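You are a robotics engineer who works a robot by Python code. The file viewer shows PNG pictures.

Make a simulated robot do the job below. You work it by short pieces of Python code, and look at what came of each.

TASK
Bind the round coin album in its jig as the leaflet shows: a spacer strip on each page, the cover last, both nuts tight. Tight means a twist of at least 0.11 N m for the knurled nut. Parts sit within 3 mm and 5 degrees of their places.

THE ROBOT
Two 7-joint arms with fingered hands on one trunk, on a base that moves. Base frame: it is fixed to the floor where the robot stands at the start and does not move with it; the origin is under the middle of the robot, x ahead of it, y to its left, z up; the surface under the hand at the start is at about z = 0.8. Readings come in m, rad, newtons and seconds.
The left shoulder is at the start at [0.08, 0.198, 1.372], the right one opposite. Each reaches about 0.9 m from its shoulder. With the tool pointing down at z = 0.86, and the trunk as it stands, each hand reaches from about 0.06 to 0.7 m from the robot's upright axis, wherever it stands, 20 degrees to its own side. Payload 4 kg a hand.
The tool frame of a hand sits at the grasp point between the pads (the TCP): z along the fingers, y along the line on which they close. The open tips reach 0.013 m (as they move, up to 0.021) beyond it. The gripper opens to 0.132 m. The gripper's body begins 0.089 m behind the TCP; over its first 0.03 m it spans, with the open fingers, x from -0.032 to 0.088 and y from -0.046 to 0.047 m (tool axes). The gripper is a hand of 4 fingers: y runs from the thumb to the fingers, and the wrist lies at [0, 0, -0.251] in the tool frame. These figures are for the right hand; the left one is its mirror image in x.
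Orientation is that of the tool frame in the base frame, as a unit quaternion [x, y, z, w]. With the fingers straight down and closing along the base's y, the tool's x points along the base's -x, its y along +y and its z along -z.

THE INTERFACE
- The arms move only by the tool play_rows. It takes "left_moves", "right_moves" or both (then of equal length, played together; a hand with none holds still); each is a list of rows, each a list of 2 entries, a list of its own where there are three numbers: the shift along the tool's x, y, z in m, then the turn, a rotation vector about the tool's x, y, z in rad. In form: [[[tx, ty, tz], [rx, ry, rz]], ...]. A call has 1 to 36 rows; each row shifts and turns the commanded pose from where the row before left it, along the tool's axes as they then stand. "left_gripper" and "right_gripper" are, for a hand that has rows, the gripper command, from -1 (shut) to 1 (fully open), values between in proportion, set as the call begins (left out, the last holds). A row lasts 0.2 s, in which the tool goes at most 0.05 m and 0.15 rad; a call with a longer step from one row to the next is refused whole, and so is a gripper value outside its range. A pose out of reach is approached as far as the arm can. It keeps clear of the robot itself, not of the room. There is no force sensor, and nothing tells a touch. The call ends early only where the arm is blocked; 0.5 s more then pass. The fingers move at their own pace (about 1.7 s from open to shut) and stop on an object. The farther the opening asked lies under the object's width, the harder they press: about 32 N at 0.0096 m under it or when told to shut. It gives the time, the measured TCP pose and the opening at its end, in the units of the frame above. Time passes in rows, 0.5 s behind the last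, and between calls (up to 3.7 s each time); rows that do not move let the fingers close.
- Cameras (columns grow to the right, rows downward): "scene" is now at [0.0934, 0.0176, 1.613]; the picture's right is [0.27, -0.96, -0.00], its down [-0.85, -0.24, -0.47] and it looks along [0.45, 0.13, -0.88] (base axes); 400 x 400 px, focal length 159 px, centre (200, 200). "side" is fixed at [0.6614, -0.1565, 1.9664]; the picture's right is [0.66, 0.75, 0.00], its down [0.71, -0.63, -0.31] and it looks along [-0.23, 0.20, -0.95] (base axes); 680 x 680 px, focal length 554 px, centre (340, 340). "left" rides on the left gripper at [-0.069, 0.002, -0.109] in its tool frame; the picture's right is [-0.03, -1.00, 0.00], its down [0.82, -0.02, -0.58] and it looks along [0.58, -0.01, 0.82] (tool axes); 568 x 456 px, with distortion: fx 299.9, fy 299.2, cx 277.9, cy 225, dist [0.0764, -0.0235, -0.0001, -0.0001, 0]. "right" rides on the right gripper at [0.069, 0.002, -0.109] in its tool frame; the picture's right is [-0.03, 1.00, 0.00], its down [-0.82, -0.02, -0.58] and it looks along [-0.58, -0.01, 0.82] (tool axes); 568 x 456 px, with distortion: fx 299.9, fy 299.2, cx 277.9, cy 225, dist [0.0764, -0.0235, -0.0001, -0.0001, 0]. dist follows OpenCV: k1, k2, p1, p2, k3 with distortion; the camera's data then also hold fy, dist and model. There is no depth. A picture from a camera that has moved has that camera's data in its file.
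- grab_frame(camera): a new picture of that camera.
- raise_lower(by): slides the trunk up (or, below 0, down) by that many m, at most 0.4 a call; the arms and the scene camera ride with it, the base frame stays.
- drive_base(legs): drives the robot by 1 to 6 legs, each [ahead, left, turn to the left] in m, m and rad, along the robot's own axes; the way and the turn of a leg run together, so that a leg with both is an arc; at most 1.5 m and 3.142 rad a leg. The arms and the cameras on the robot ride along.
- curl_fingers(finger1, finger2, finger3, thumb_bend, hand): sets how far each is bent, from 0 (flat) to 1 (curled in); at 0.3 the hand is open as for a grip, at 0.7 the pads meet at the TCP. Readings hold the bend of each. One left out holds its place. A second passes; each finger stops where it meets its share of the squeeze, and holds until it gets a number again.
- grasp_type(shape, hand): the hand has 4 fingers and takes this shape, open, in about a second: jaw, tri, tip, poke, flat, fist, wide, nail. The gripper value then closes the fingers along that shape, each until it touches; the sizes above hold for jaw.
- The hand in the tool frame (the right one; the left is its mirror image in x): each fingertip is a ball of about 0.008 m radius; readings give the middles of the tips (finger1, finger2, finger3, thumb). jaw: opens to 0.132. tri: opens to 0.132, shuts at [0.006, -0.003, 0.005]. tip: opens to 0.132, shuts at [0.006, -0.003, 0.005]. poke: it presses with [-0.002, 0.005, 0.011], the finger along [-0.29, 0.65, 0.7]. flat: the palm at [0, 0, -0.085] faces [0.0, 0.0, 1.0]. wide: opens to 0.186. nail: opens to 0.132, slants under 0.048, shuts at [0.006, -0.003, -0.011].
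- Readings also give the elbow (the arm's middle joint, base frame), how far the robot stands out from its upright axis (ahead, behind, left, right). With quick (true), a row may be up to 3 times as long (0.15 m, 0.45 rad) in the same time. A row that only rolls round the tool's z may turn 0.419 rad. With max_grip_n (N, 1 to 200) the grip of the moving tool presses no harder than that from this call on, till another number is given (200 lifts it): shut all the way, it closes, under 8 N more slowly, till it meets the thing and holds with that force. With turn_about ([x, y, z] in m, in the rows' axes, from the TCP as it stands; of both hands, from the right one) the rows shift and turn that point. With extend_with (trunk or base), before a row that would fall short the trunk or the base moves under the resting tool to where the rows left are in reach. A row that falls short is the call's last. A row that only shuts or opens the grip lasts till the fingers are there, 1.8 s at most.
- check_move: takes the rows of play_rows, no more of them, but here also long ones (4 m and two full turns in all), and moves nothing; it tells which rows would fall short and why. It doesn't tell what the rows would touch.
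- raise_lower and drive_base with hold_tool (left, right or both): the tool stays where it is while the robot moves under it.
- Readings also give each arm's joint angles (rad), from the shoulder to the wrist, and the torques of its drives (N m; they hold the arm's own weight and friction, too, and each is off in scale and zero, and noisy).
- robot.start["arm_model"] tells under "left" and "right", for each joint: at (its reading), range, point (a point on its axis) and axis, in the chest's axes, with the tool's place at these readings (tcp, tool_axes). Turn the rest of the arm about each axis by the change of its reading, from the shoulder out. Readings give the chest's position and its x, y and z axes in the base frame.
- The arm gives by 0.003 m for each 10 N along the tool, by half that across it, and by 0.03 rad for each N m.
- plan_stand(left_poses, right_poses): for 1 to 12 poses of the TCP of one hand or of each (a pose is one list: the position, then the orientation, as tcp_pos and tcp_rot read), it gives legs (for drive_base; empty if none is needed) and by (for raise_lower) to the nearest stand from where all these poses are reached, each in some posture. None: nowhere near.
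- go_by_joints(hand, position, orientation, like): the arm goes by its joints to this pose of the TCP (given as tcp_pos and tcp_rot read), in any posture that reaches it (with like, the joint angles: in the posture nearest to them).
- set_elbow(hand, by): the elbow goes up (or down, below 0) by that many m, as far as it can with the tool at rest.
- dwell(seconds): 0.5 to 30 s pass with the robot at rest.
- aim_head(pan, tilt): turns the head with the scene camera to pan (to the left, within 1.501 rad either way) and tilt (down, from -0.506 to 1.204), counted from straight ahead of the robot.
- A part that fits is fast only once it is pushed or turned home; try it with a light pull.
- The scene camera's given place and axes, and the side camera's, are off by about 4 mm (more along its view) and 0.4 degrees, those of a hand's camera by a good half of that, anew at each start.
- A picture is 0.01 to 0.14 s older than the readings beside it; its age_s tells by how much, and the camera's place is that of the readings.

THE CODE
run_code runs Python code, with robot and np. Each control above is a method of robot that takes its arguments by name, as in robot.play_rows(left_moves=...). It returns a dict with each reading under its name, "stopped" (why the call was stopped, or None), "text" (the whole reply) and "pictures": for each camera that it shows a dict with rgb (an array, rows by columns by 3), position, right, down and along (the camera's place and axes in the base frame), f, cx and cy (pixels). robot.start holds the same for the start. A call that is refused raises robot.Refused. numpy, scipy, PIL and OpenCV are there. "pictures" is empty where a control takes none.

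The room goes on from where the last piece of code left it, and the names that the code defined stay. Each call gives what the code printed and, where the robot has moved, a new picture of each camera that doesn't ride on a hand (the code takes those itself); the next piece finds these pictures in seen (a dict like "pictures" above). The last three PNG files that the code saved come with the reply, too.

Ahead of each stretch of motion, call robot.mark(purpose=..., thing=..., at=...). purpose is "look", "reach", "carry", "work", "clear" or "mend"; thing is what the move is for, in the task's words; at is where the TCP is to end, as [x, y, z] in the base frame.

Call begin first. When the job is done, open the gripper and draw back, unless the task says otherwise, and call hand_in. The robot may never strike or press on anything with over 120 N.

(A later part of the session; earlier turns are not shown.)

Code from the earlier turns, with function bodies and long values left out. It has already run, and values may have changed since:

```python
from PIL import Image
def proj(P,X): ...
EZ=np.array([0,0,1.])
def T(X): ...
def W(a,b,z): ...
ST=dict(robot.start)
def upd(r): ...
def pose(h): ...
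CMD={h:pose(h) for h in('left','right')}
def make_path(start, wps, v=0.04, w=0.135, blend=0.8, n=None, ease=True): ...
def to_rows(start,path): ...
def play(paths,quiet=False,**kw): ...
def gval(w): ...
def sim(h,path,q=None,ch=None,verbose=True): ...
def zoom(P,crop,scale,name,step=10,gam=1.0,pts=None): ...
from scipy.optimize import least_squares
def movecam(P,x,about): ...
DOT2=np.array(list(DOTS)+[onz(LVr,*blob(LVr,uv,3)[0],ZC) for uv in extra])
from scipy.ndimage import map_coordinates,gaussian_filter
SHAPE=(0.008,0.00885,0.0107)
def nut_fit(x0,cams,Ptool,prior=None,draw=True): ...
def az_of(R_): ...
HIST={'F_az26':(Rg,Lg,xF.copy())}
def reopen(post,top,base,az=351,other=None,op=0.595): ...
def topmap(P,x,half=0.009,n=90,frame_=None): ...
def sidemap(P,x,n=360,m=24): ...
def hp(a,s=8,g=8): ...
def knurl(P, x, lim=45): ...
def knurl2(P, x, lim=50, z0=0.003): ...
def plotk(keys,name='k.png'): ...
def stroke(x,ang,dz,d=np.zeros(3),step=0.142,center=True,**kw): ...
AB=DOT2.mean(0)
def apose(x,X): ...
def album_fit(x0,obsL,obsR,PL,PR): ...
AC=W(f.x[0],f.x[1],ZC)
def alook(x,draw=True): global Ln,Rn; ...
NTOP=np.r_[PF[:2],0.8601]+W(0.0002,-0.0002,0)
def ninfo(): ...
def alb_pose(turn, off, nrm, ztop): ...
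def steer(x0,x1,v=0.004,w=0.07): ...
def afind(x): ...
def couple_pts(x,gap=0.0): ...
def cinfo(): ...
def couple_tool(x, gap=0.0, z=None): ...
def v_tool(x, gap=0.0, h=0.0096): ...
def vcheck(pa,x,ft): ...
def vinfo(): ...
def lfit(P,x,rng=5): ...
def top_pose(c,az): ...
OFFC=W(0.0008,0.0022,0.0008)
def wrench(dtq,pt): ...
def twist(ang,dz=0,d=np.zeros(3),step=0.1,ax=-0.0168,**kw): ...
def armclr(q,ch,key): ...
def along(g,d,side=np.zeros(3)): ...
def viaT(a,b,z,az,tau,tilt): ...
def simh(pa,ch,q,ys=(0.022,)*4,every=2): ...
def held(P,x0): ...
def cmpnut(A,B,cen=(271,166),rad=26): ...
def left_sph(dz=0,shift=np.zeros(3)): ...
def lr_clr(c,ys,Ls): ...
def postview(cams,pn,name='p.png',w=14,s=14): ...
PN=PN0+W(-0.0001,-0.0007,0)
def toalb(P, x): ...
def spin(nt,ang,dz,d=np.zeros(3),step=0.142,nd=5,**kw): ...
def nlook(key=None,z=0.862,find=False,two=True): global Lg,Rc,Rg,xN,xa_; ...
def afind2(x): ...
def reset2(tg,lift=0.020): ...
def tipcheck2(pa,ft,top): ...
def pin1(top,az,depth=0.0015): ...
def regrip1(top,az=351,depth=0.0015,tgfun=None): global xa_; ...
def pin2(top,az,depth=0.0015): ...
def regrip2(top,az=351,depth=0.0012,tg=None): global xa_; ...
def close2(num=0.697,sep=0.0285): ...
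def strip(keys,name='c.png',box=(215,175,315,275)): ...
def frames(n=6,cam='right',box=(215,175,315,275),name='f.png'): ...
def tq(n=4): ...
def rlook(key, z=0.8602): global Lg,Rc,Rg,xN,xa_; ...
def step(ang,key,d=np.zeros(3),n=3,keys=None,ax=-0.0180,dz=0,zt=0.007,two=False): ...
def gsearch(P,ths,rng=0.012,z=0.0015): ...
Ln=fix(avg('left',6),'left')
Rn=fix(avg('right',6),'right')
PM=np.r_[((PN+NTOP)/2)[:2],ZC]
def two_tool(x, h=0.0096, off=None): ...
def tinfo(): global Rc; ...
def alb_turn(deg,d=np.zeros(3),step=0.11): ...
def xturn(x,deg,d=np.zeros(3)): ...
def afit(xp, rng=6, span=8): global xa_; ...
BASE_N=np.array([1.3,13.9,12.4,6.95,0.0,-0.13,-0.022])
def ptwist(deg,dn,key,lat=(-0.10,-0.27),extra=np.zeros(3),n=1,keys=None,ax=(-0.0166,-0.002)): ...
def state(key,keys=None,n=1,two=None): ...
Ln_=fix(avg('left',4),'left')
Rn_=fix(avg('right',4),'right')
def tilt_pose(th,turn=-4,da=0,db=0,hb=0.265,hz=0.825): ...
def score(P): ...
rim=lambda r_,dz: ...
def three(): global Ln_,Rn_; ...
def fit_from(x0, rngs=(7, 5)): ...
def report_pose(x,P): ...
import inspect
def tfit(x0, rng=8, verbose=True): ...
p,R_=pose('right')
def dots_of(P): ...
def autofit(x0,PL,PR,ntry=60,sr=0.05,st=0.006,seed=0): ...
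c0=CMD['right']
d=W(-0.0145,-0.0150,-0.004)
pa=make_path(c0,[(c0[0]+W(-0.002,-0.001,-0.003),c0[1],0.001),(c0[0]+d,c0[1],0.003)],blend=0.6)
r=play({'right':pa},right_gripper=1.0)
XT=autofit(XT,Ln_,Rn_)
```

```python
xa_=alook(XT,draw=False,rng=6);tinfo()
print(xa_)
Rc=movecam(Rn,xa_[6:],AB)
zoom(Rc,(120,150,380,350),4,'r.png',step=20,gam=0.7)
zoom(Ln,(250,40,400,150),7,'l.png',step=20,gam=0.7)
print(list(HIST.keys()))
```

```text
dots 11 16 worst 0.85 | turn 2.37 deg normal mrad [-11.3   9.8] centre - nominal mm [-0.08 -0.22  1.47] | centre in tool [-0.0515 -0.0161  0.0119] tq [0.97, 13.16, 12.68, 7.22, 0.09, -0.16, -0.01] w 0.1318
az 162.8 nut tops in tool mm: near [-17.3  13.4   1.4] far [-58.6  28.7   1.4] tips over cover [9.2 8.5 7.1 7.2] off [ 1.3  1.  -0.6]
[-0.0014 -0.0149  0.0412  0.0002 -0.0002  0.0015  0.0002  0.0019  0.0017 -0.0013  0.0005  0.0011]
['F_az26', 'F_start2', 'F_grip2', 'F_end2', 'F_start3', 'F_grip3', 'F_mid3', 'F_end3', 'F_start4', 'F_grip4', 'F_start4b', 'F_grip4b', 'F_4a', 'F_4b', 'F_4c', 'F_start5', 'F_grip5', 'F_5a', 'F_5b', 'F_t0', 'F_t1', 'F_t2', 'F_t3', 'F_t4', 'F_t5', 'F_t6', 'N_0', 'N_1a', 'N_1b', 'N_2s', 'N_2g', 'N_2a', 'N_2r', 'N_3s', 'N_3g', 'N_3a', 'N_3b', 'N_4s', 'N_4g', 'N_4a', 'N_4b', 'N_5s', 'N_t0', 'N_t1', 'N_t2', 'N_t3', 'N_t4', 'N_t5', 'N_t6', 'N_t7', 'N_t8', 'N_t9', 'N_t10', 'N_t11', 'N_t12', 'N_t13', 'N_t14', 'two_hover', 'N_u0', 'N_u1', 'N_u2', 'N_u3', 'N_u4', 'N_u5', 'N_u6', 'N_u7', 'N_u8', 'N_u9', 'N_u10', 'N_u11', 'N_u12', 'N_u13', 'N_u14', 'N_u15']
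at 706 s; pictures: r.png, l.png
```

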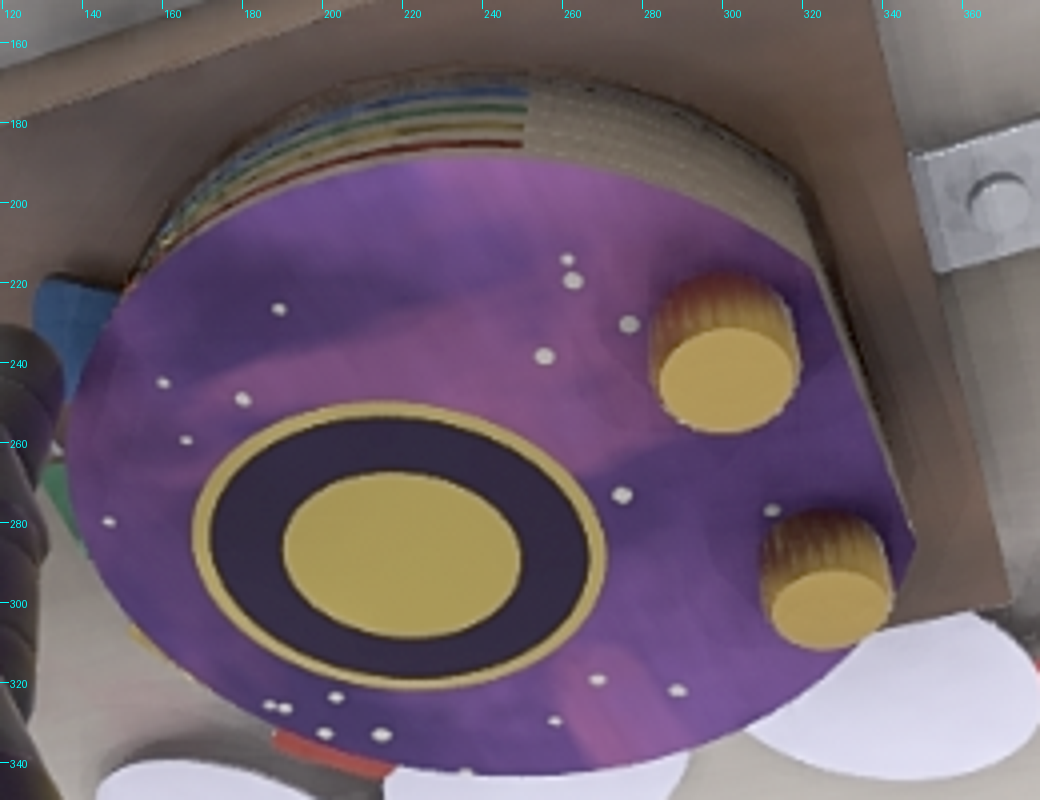

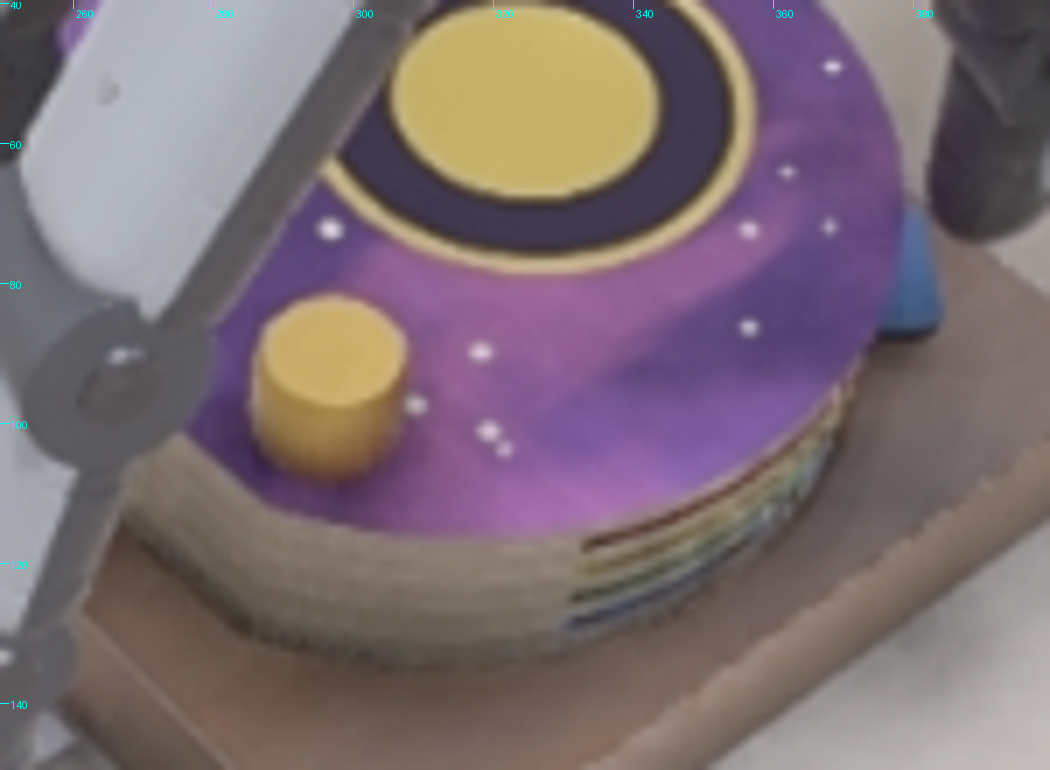

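```python
Rg=toalb(Rc,xa_);Lg=toalb(Ln,xa_)
xn=nut_fit(np.r_[PN[:2],0.860,0,0],[Rg,Lg],Rg)
Image.open('z.png').save('zn.png')
xf=nut_fit(np.r_[NTOP[:2],0.860,0,0],[Rg],Rg)
for k,(P,L_,x) in HIST.items():
    if len(x)>=5: print(k,'az %.1f'%az_of(P['toolR']),np.round(T(x[:3]),4),np.round(1000*(x[:3]-P['toolp'])@P['toolR'],1))
print(SHAPE)
```

```text
top [0.2653 0.2499 0.8604] tilt [-0.3  0.3] n [(41, 17), (42, 10)] rms 0.28 in tool [-0.0172  0.0141  0.001 ] [ 0.013  0.018 -1.   ]
top [0.3083 0.2504 0.8608] tilt [-0.1 -0.4] n [(40, 18)] rms 0.27 in tool [-0.0574  0.029   0.0006] [ 0.005  0.007 -1.   ]
F_az26 az 26.7 [0.3089 0.2493 0.8611] [19.2  4.   1.9]
F_start2 az 351.8 [0.3093 0.2496 0.8618] [20.2 -0.7  0.5]
F_grip2 az 351.0 [0.3093 0.2497 0.8616] [16.3  2.2  2.6]
F_end2 az 22.5 [0.3085 0.2494 0.8602] [16.9  2.6  4.1]
F_start3 az 350.7 [0.3089 0.2497 0.8608] [17.2  2.4  1.8]
F_grip3 az 351.0 [0.3091 0.2496 0.8608] [18.5  3.3  3.4]
F_mid3 az 187.4 [0.3093 0.2499 0.8605] [15.9  3.5  5.2]
F_end3 az 24.0 [0.3086 0.2495 0.8601] [14.9  3.4  4.3]
F_start4 az 352.2 [0.3089 0.2497 0.8604] [16.8  2.1  2.5]
F_grip4 az 353.0 [0.3093 0.2496 0.8598] [19.4  5.4  6. ]
F_start4b az 352.8 [0.3093 0.2497 0.8603] [18.6  1.5  3.1]
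F_grip4b az 352.4 [0.3094 0.2498 0.8603] [18.6  0.3  3. ]
F_4a az 216.5 [0.3089 0.2502 0.8604] [20.   0.8  3.7]
F_4b az 210.3 [0.3089 0.2504 0.8602] [18.3 -0.6  4.3]
F_4c az 25.4 [0.3088 0.2494 0.8594] [15.6  0.7  4.8]
F_start5 az 352.8 [0.3094 0.2498 0.8601] [-17.4   0.6   4.1]
F_grip5 az 352.2 [0.3093 0.2499 0.8599] [-18.8  -0.4   3.4]
F_5a az 344.7 [0.3093 0.2498 0.8602] [-18.4  -0.3   4.2]
F_5b az 276.4 [0.309  0.2524 0.8603] [-25.5   1.4   1.8]
F_t0 az 345.1 [0.309  0.2503 0.86  ] [-16.5  -0.   14.2]
F_t1 az 345.1 [0.3091 0.2502 0.8599] [-16.4   2.3  13. ]
F_t2 az 337.5 [0.309  0.2502 0.8599] [-16.1   1.2  12.9]
F_t3 az 337.3 [0.309  0.2503 0.8599] [-16.2   0.   12.2]
F_t4 az 329.6 [0.309  0.2502 0.86  ] [-16.4  -0.6  11.7]
F_t5 az 318.6 [0.3089 0.25   0.86  ] [-16.8  -2.6  10.4]
F_t6 az 317.8 [0.3091 0.25   0.8599] [-16.9   0.2  29.4]
N_0 az 345.8 [0.2656 0.2492 0.8625] [18.4  2.   4.7]
N_1a az 194.9 [0.2648 0.2481 0.8624] [15.3  4.6 -0.8]
N_1b az 35.2 [0.2652 0.249  0.8614] [15.8  1.4  6.2]
N_2s az 351.2 [0.2654 0.2492 0.8618] [16.5 -1.   4.6]
N_2g az 350.9 [0.2656 0.2497 0.8618] [18.3  0.9  2.8]
N_2a az 190.7 [0.2656 0.2495 0.8614] [11.5  1.5  3.6]
N_2r az 190.8 [0.2651 0.2495 0.8622] [12.7  2.5  2.9]
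N_3s az 352.6 [0.2655 0.2495 0.8615] [-16.8  -0.2   2.8]
N_3g az 352.4 [0.2655 0.2497 0.8616] [-17.    0.1   3.7]
N_3a az 189.6 [0.2656 0.2495 0.8613] [-19.5   1.5   3.1]
N_3b az 24.7 [0.2654 0.2492 0.8595] [-17.9   0.6   4.2]
N_4s az 354.7 [0.2655 0.2495 0.861 ] [-17.6  -1.1   3.3]
N_4g az 354.4 [0.2658 0.2494 0.8611] [-17.8  -1.    3.2]
N_4a az 188.8 [0.2658 0.2496 0.8607] [-17.3   0.1   2.9]
N_4b az 19.3 [0.2656 0.2494 0.8585] [-19.    0.8   4.2]
N_5s az 349.6 [0.2657 0.25   0.8605] [-15.4  -0.1   3.7]
N_t0 az 349.5 [0.2659 0.2499 0.8603] [-17.4  -0.2  14.3]
N_t1 az 337.0 [0.2657 0.2499 0.8602] [-14.5  -5.4   7.8]
N_t2 az 338.3 [0.2655 0.2499 0.8601] [-16.1  -2.8  16.3]
N_t3 az 338.3 [0.2655 0.25   0.8602] [-17.    0.   15.7]
N_t4 az 338.7 [0.2654 0.2501 0.8602] [-17.   -0.8  12.1]
N_t5 az 340.4 [0.2651 0.2499 0.8602] [-16.2  -1.4  11.7]
N_t6 az 340.4 [0.2651 0.2502 0.8602] [-16.1  -0.8  13. ]
N_t7 az 340.4 [0.2652 0.2499 0.8602] [-16.   -1.1  13. ]
N_t8 az 317.8 [0.2651 0.2498 0.8603] [-17.2  -0.7  12.6]
N_t9 az 235.7 [0.2656 0.2501 0.8593] [-19.8  -0.9   6.6]
N_t10 az 213.3 [0.2651 0.2497 0.8604] [-17.7  -0.5   5.8]
N_t11 az 205.7 [0.2652 0.2497 0.8602] [-18.4  -0.5   6.3]
N_t12 az 183.6 [0.2654 0.2496 0.86  ] [-18.   -0.9   5.8]
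N_t13 az 183.5 [0.2651 0.2497 0.8603] [-17.6  -0.5   6.3]
N_t14 az 172.0 [0.2651 0.2496 0.8602] [-17.   -0.9   4.1]
two_hover az 0.7 [0.2655 0.2493 0.8597] [-21.7  -2.1  21. ]
N_u0 az 351.0 [0.2653 0.2493 0.8601] [-16.8  -0.1  22.3]
N_u1 az 351.0 [0.2654 0.2494 0.8602] [-16.8   0.   13.9]
N_u2 az 351.8 [0.2655 0.2495 0.8602] [-16.7   0.3  11.7]
N_u3 az 351.9 [0.2655 0.2495 0.8602] [-16.6  -0.1  13.9]
N_u4 az 351.9 [0.2655 0.2494 0.8602] [-16.9  -0.2  11.1]
N_u5 az 352.0 [0.2654 0.2494 0.8603] [-17.   -0.3  12.8]
N_u6 az 352.4 [0.2656 0.2485 0.8596] [-16.4   0.4  11.9]
N_u7 az 352.7 [0.2654 0.2494 0.8601] [-16.7  -1.3  12.6]
N_u8 az 342.5 [0.2655 0.2494 0.8602] [-16.2  -2.2  12.7]
N_u9 az 320.5 [0.2654 0.2494 0.8602] [-15.5   0.6  11.4]
N_u10 az 309.3 [0.2653 0.2493 0.8602] [-14.8  -2.2  12.5]
N_u11 az 298.8 [0.2653 0.249  0.8601] [-14.5  -1.9  12.5]
N_u12 az 277.1 [0.2651 0.2492 0.86  ] [-14.8   2.2   8. ]
N_u13 az 247.2 [0.2652 0.2495 0.8602] [-14.3  -0.8  12.3]
N_u14 az 207.1 [0.2657 0.2493 0.8597] [-14.3   0.1  13. ]
N_u15 az 167.5 [0.2646 0.251  0.8628] [-16.7   1.8  10.8]
(0.008, 0.00885, 0.0107)
at 706 s; pictures: zn.png, t.png, z.png
```

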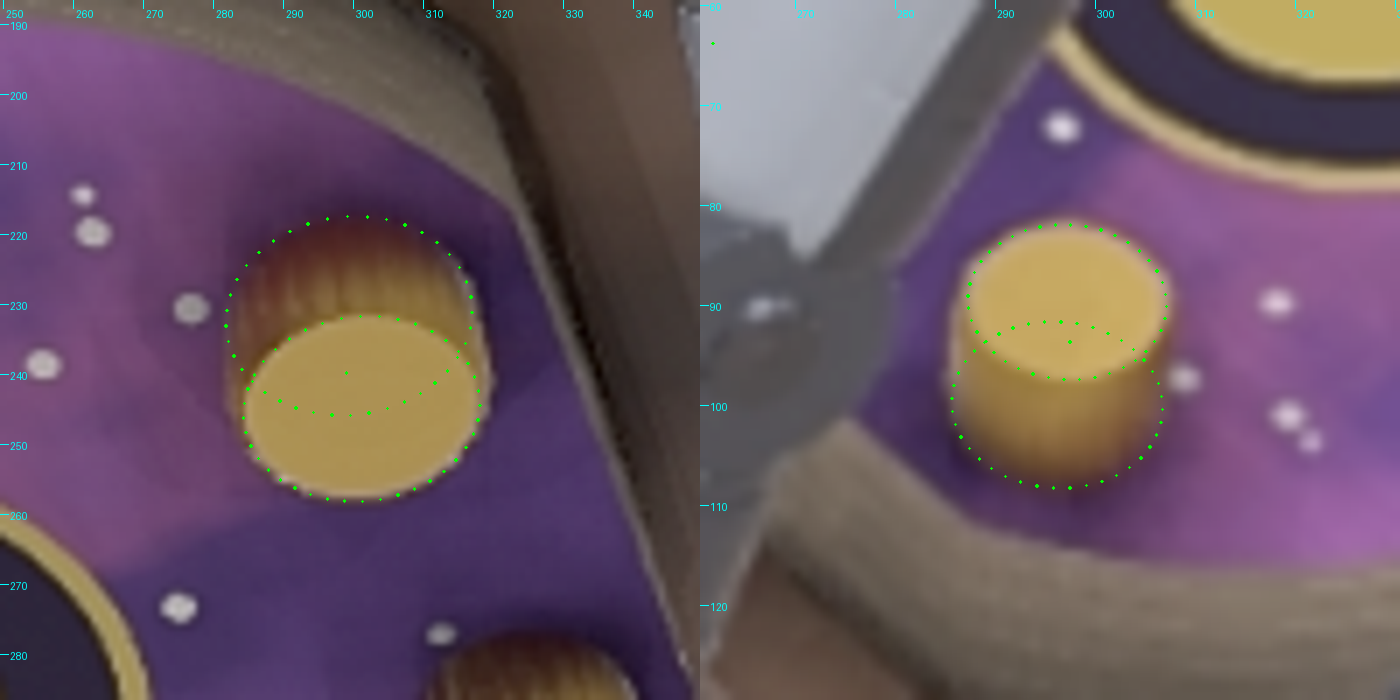

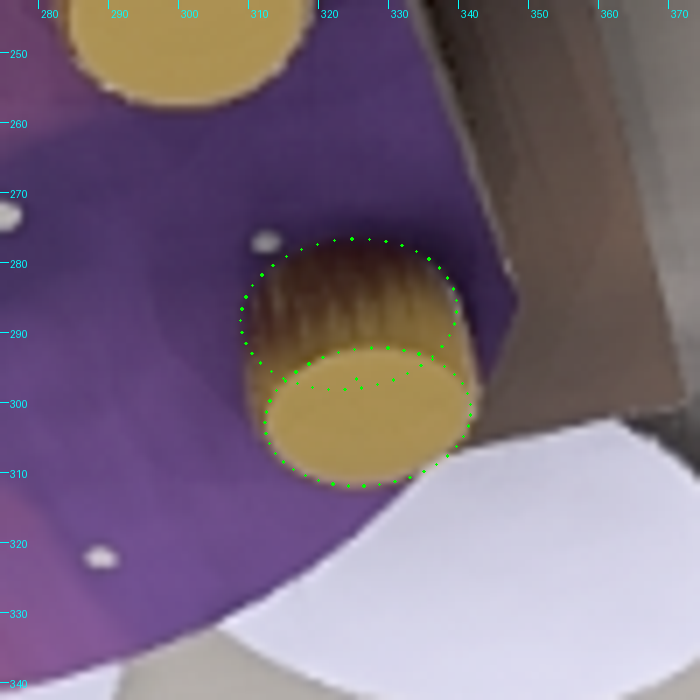

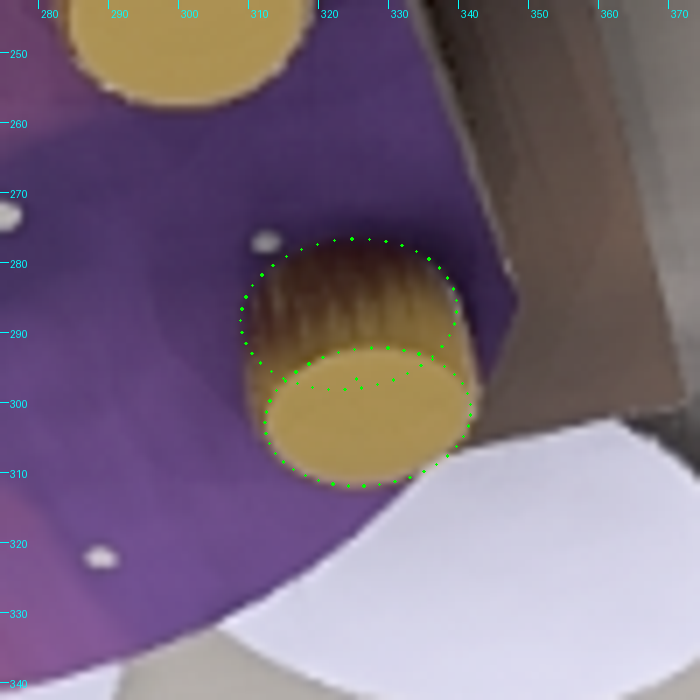

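```python
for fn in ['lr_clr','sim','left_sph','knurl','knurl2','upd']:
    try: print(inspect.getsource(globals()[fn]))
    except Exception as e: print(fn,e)
print(T(OFFC),T(PM),T(NTOP),BASE_N)
pt,Rt=two_tool(xa_);print(T(pt),az_of(Rt),Rt[:,2])
P=HIST['two_hover'][0];print(T(P['toolp']),az_of(P['toolR']))
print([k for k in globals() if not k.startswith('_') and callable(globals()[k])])
```

```text
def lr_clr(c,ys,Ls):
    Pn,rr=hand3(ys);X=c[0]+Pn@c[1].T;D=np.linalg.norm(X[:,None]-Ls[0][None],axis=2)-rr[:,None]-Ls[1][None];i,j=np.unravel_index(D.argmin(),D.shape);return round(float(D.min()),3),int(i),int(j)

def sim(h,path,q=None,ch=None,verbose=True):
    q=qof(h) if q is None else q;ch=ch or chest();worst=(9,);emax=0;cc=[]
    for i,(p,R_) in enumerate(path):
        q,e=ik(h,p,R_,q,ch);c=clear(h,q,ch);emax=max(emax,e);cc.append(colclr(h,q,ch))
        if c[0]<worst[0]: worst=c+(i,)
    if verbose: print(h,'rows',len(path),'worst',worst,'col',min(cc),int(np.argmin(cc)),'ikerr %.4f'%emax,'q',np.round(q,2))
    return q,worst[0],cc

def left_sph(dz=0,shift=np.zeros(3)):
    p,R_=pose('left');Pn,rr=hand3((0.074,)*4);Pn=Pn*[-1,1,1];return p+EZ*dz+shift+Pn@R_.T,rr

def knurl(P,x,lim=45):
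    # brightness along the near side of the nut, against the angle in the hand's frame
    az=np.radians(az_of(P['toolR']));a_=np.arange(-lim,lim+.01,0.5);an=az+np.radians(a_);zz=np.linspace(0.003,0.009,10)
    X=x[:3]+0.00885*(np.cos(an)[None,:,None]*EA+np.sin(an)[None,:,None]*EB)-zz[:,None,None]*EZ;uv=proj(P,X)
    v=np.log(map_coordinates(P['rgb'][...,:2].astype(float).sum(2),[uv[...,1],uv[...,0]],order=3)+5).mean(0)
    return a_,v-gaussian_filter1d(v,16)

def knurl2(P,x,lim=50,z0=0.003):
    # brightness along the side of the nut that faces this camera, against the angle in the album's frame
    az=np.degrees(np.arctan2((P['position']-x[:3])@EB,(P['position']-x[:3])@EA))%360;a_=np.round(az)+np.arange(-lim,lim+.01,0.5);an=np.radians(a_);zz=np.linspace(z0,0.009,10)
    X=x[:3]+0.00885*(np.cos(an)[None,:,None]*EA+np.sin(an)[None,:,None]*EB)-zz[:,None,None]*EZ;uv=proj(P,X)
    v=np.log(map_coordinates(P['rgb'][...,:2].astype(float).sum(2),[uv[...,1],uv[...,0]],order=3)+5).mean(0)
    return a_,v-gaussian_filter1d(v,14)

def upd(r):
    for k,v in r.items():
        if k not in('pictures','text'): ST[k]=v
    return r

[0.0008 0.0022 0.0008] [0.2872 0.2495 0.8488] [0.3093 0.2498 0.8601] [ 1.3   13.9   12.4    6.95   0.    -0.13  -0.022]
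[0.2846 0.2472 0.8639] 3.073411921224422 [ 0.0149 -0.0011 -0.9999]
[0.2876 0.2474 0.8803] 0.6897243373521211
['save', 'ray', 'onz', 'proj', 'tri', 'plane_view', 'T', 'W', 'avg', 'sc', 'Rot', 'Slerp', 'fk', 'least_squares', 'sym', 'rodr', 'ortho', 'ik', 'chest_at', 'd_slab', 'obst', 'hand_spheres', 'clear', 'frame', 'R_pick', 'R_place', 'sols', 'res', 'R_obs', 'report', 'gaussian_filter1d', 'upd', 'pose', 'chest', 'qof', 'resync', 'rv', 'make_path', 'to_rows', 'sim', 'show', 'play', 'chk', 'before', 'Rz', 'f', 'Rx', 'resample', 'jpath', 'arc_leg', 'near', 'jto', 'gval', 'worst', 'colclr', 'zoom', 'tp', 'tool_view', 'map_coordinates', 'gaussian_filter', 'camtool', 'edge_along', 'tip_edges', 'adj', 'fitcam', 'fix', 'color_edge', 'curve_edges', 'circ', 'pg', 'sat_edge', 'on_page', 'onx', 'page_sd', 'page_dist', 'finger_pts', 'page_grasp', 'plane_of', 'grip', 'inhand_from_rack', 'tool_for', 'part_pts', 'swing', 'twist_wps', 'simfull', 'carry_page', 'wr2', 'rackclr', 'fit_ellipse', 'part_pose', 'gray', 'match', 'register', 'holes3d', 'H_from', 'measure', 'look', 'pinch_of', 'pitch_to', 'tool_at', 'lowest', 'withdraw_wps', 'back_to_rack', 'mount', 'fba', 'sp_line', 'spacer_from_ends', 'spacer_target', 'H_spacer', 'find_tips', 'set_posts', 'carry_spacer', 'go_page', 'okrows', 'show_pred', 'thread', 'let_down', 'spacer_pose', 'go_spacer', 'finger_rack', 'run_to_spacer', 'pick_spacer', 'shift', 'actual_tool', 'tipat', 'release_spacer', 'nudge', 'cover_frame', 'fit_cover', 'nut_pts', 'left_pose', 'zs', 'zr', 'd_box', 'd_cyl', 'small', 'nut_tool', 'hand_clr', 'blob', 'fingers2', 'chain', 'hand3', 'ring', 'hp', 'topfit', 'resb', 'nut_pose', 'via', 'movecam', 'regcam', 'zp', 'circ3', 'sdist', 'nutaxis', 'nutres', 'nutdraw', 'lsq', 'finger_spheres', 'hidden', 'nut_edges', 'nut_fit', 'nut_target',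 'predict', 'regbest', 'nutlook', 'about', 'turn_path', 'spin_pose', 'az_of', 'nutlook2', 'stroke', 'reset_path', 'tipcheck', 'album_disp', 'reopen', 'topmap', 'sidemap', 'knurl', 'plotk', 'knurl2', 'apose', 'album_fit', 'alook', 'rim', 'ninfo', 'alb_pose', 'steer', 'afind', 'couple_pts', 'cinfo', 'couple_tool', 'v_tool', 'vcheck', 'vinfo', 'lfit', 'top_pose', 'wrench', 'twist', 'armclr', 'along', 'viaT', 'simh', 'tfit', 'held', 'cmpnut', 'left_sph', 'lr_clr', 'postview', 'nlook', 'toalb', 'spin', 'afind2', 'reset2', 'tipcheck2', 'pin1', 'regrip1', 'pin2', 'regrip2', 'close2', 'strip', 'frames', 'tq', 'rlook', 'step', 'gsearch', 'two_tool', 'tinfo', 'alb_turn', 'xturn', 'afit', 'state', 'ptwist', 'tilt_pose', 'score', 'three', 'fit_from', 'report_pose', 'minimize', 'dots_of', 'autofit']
at 706 s; pictures: none, as the robot has not moved
```

```python
xl=alb_pose(2.37,(-0.08,-0.22),(0,0),0.8601+0.0015);pt,Rt=two_tool(xl);hov=pt+EZ*0.018
c0=CMD['right'];az0=az_of(c0[1]);az1=360+az_of(Rt)
Raz=lambda az:top_pose(np.zeros(3),az)[1]
up=np.r_[c0[0][:2],0.888]
wps=[(up,c0[1],0.012)]
for t in (0.25,0.5,0.75):
    wps.append((np.r_[(up+(hov-up)*min(1,t*1.4))[:2],0.889],Raz(az0+(az1-az0)*t)))
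wps.append((hov,Rt))
pa=make_path(c0,wps);sim('right',pa)
Ls=left_sph();print(len(pa),[lr_clr(c,(0.074,)*4 if i<5 else (0.03,)*4,Ls)[0] for i,c in enumerate(pa)])
print([round(c[0][2],4) for c in pa[:8]],[round(az_of(c[1])) for c in pa])
print(robot.check_move(right_moves=to_rows(c0,pa))['text'][:300])
```

```text
right rows 31 worst (0.109, 'table', 4, 0) col 0.072 0 ikerr 0.0001 q [-0.95  0.32  0.77  0.58  0.7  -2.06 -2.91]
31 [0.031, 0.036, 0.043, 0.049, 0.054, 0.059, 0.066, 0.073, 0.07, 0.069, 0.069, 0.07, 0.072, 0.075, 0.08, 0.081, 0.081, 0.082, 0.084, 0.087, 0.091, 0.097, 0.103, 0.109, 0.106, 0.101, 0.098, 0.095, 0.094, 0.094, 0.094]
[np.float64(0.8648), np.float64(0.8722), np.float64(0.8818), np.float64(0.8871), np.float64(0.8882), np.float64(0.8884), np.float64(0.8885), np.float64(0.8887)] [163, 163, 164, 168, 175, 183, 190, 198, 205, 213, 221, 228, 236, 243, 251, 259, 266, 274, 281, 289, 296, 304, 312, 319, 327, 334, 342, 350, 357, 2, 3]
every row is in reach
right fingertips at the last pose, as now bent (base frame): [[0.142, 0.324, 0.876], [0.115, 0.301, 0.875], [0.02, 0.416, 0.876], [0.048, 0.438, 0.877]]
at 706 s; pictures: scene, side
```

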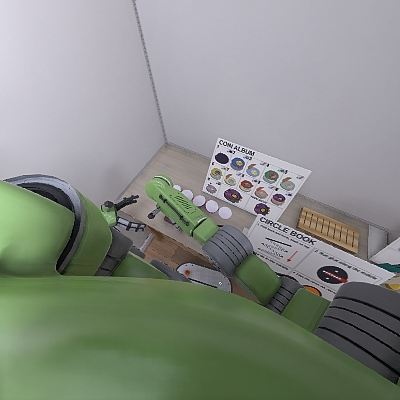

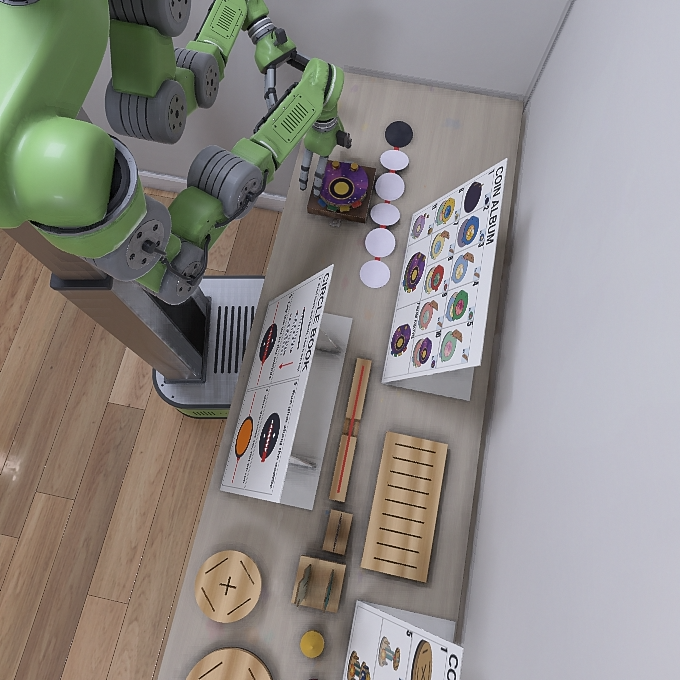

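```python
robot.mark(purpose='mend',thing='album in its jig',at=[float(v) for v in hov])
r=play({'right':pa})
xa_=alook(np.r_[xa_[:6],np.zeros(3),OFFC],draw=False,rng=8);tinfo()
Rg=toalb(Rc,xa_);Lg=toalb(Ln,xa_)
xf=nut_fit(np.r_[NTOP[:2],0.860,0,0],[Rg,Lg],Rg,draw=False)
xn=nut_fit(np.r_[PN[:2],0.860,0,0],[Rg,Lg],Rg)
```

```text
left tab [0.1665 0.3507 0.9254] err mm [ 0.1 -0.2 -0.2] mrad [-2. -3. -3.] w 0.1323 q [ 1.34 -0.71  1.54  0.64  2.68  2.88  1.33] clr (0.041, 'wallL', 31)
right tab [0.286  0.2465 0.88  ] err mm [ 1.3 -0.6 -2.3] mrad [ 7. 11.  6.] w 0.1318 q [-0.96  0.3   0.81  0.56  0.68 -2.04 -2.92] clr (0.125, 'table', 4)
t 712.1 chest [-0.0436 -0.0579  1.3421]
dots 16 15 worst 0.79 | turn 2.51 deg normal mrad [-11.8  10.3] centre - nominal mm [ 0.1  -1.06  1.08] | centre in tool [0.0014 0.0381 0.0307] tq [1.18, 14.14, 12.98, 7.2, -0.03, -0.14, -0.04] w 0.1318
az 2.8 nut tops in tool mm: near [-20.9  -1.2  20.3] far [23.2 -1.6 20. ] tips over cover [25.6 25.3 28.5 28.1] off [-0.4 -0.1 -1.5]
top [0.3091 0.2502 0.8601] tilt [-0.5  0.2] n [(33, 9), (40, 18)] rms 0.29 in tool [ 0.023  -0.0019  0.0199] [-0.016 -0.018 -1.   ]
top [0.2655 0.2499 0.86  ] tilt [-0.4  0.1] n [(41, 11), (40, 20)] rms 0.21 in tool [-0.0205 -0.0019  0.0202] [-0.014 -0.016 -1.   ]
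at 712 s; pictures: scene, side, l.png, t.png, z.png
```

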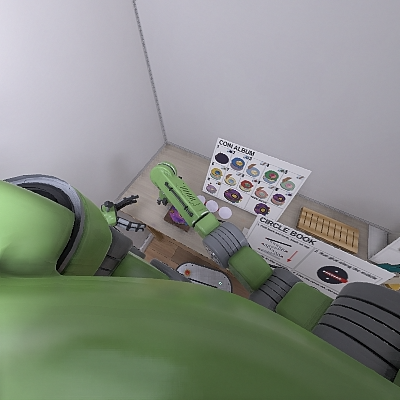

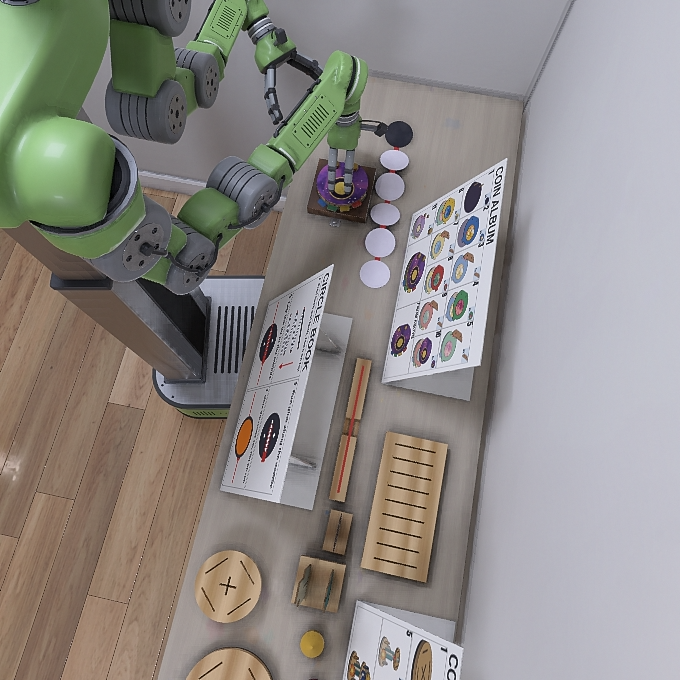

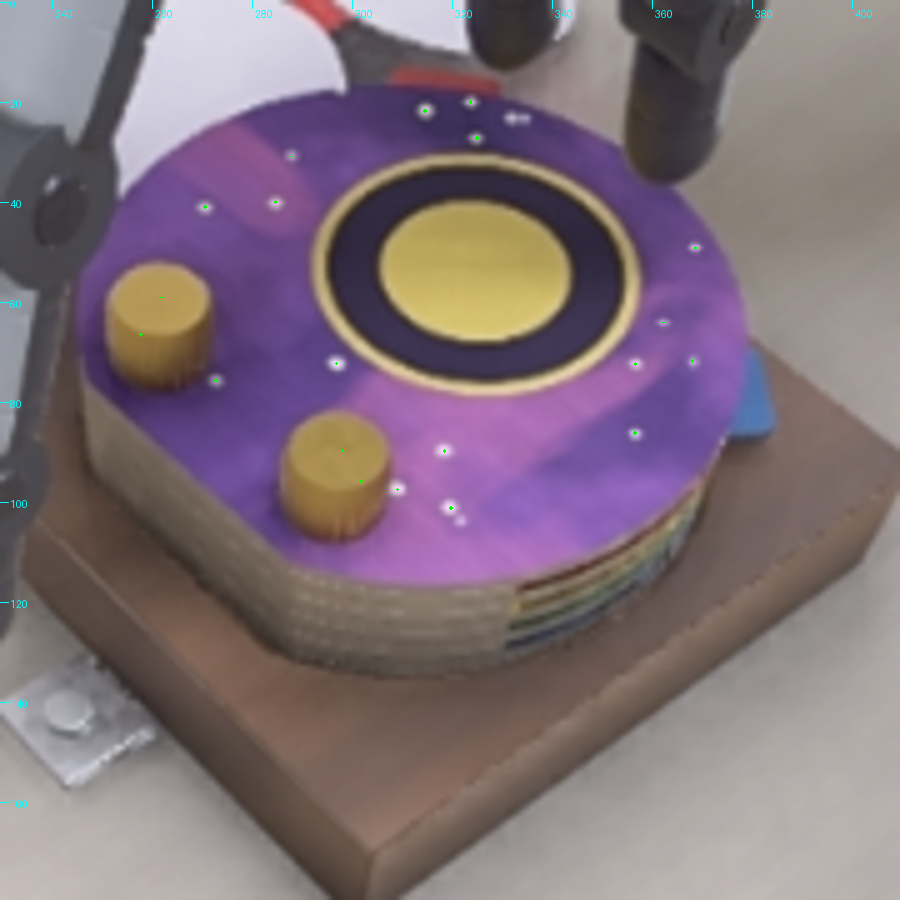

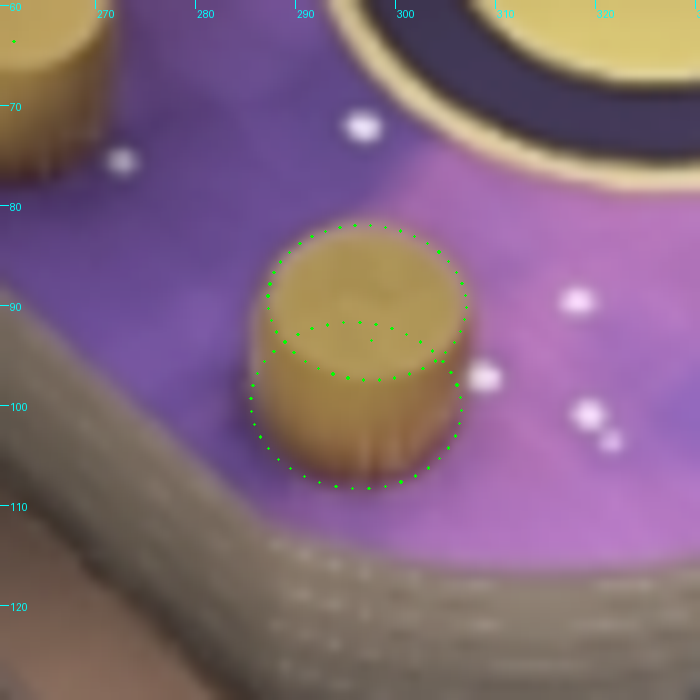

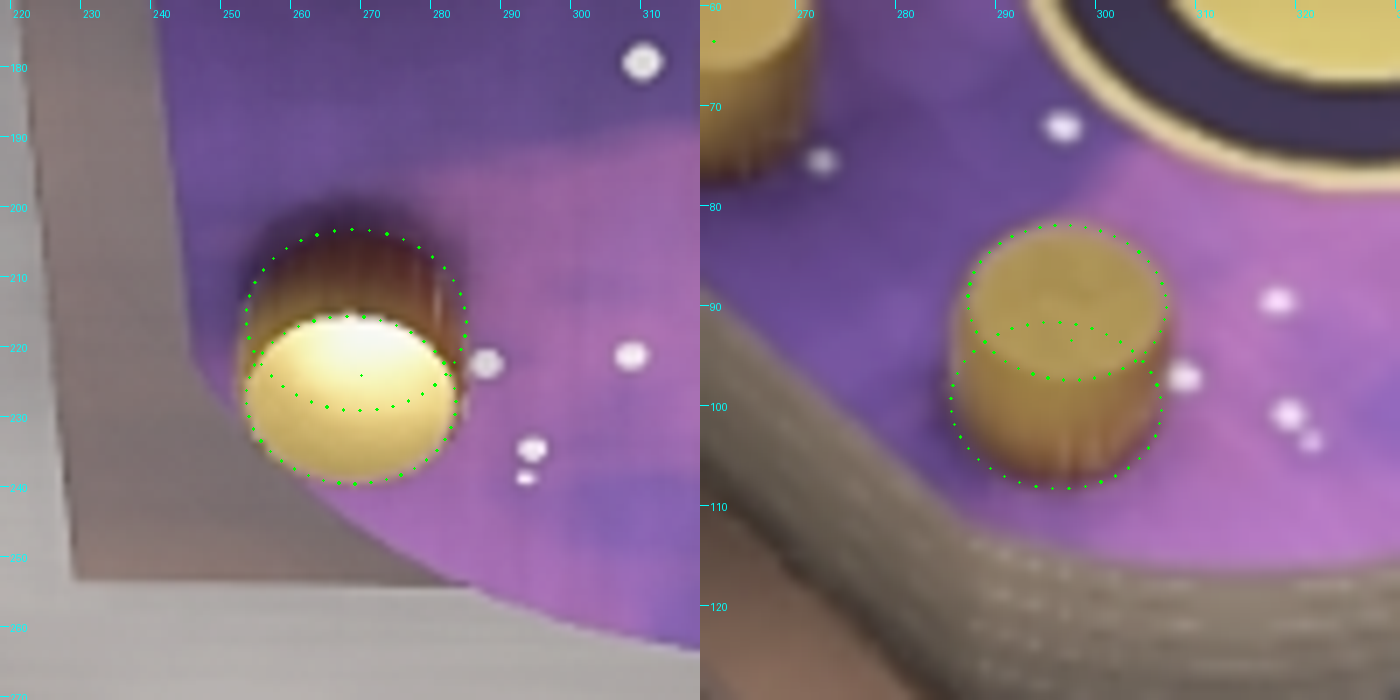

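```python
c0=CMD['right'];tg=c0[0]+Rc['toolR']@np.array([0.00115,-0.0014,0.0167])
pa=make_path(c0,[(tg,c0[1],0.0025)],blend=0.7)
robot.mark(purpose='mend',thing='album in its jig',at=[float(v) for v in tg])
r=play({'right':pa},right_gripper=gval(0.030))
xa_=alook(xa_,draw=False,rng=8);tinfo()
```

```text
left tab [0.1665 0.3508 0.9255] err mm [ 0.  -0.1 -0.1] mrad [-2. -3. -3.] w 0.1323 q [ 1.34 -0.71  1.54  0.64  2.68  2.88  1.33] clr (0.041, 'wallL', 31)
right tab [0.2874 0.247  0.8642] err mm [ 1.5 -1.6 -1.4] mrad [5. 8. 8.] w 0.0296 q [-0.96  0.32  0.76  0.56  0.65 -1.98 -2.95] clr (0.11, 'table', 4)
t 716.2 chest [-0.0437 -0.0579  1.3421]
dots 12 10 worst 0.70 | turn 2.53 deg normal mrad [-12.2  10.2] centre - nominal mm [ 0.06 -1.15  1.02] | centre in tool [0.0007 0.0394 0.0149] tq [1.34, 14.03, 12.52, 7.05, -0.02, -0.03, -0.04] w 0.0296
az 2.6 nut tops in tool mm: near [-21.6   0.1   4.4] far [22.4 -0.4  4.2] tips over cover [10.1  9.9 10.7 10.8] off [-0.8 -0.3 -0.7]
at 716 s; pictures: scene, side, r.png, l.png
```

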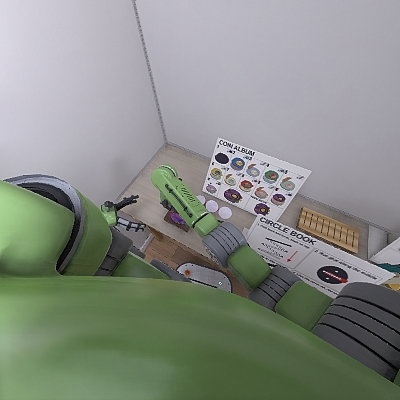

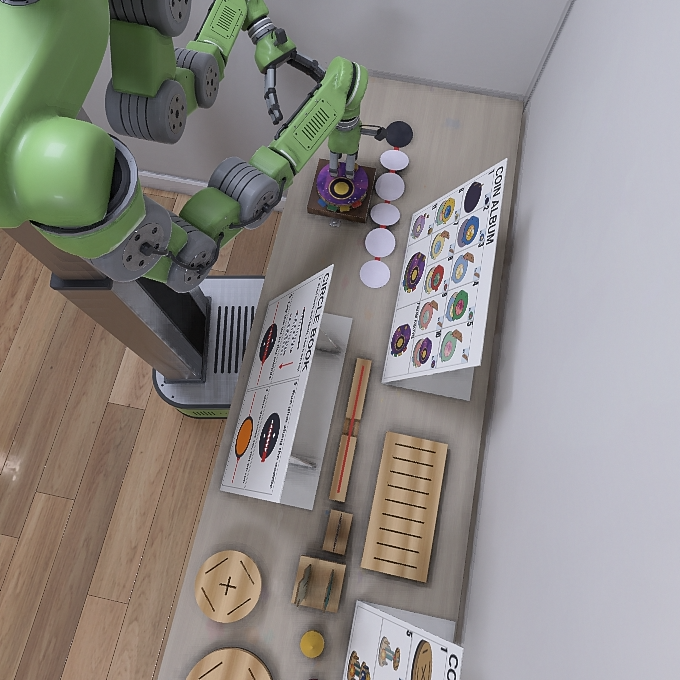

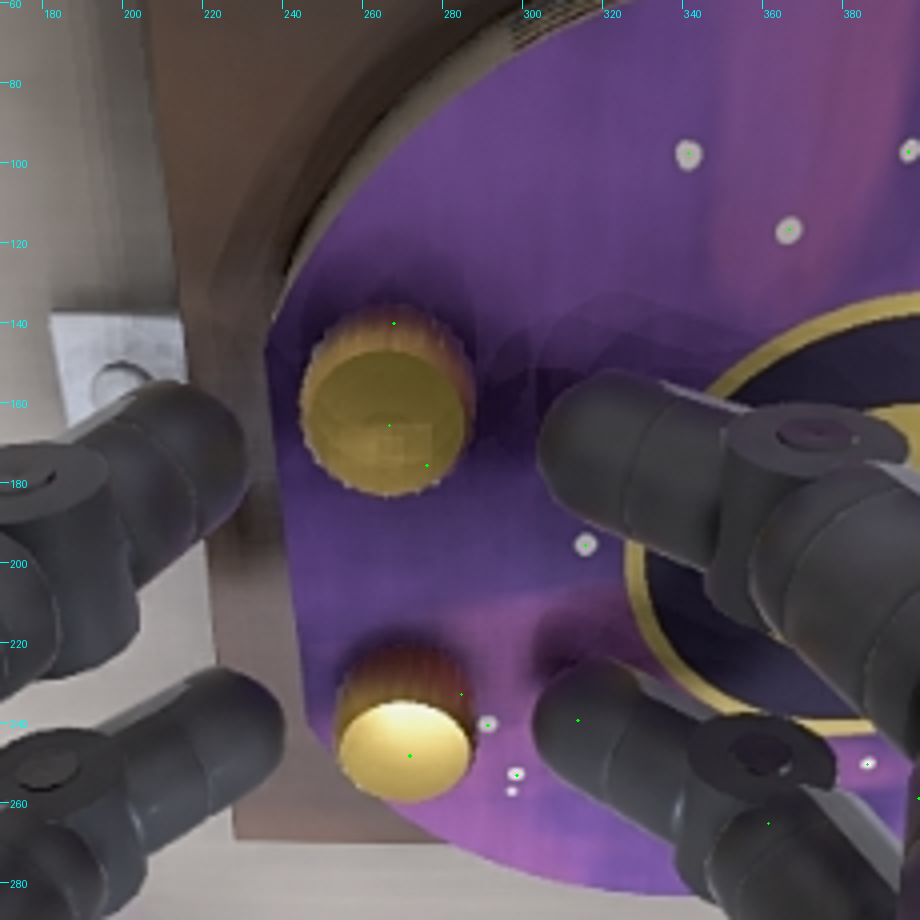

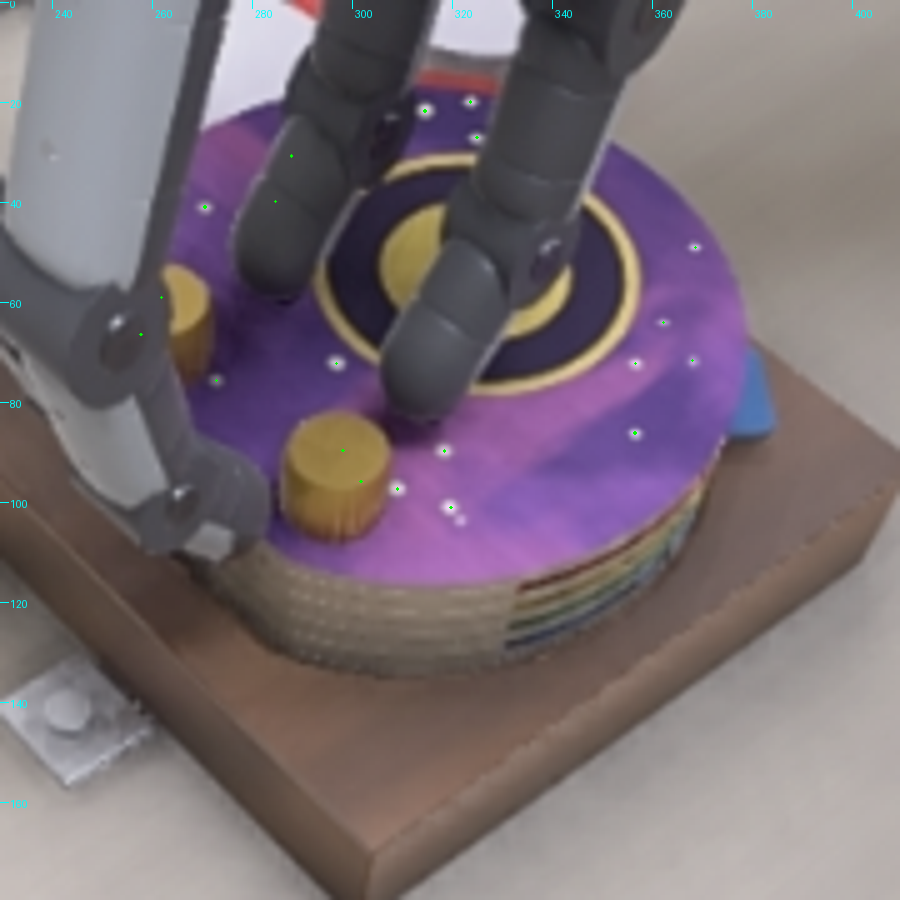

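```python
c0=CMD['right'];c1=(c0[0]-EZ*0.0008,c0[1])
robot.mark(purpose='mend',thing='album in its jig',at=[float(v) for v in c1[0]])
r=play({'right':[c1,c1,c1]},quiet=True,right_gripper=gval(0.0135),max_grip_n=8)
print(ST['right_grip_width'],np.round(1000*np.array(ST['right_fingertips']),1).tolist())
d=W(-0.0003,0.0018,-0.0004)
r=play({'right':alb_turn(-4.0,d,step=0.03)})
afit(xturn(xa_,-4.0,d))
```

```text
0.0162 [[18.2, 13.8, 3.0], [-18.0, 14.3, 4.1], [-18.2, -14.2, 4.4], [18.1, -14.2, 5.1]]
left tab [0.1666 0.3505 0.9255] err mm [ 0.2 -0.4 -0.1] mrad [-2. -3. -3.] w 0.1323 q [ 1.34 -0.71  1.54  0.64  2.68  2.88  1.33] clr (0.041, 'wallL', 31)
right tab [0.2906 0.2498 0.8636] err mm [ 2.3 -0.7 -0.8] mrad [1. 6. 7.] w 0.0163 q [-0.95  0.34  0.74  0.53  0.64 -1.96 -2.89] clr (0.107, 'table', 4)
t 719.1 chest [-0.0435 -0.0581  1.3421]
dots 11 7 worst 0.82 | turn -0.88 deg normal mrad [-0.4 -2.2] centre - nominal mm [-0.9   0.68  1.33] | centre in tool [0.0004 0.0397 0.0132] tq [0.95, 15.87, 14.09, 8.06, 0.03, 0.1, 0.01] w 0.0163
az 358.6 nut tops in tool mm: near [-22.1   0.8   1.5] far [21.9 -0.1  1.9] tips over cover [10.2  8.8  8.2  7.8] off [-1.3  0.1 -1.3]
at 719 s; pictures: scene, side, r.png, l.png
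```

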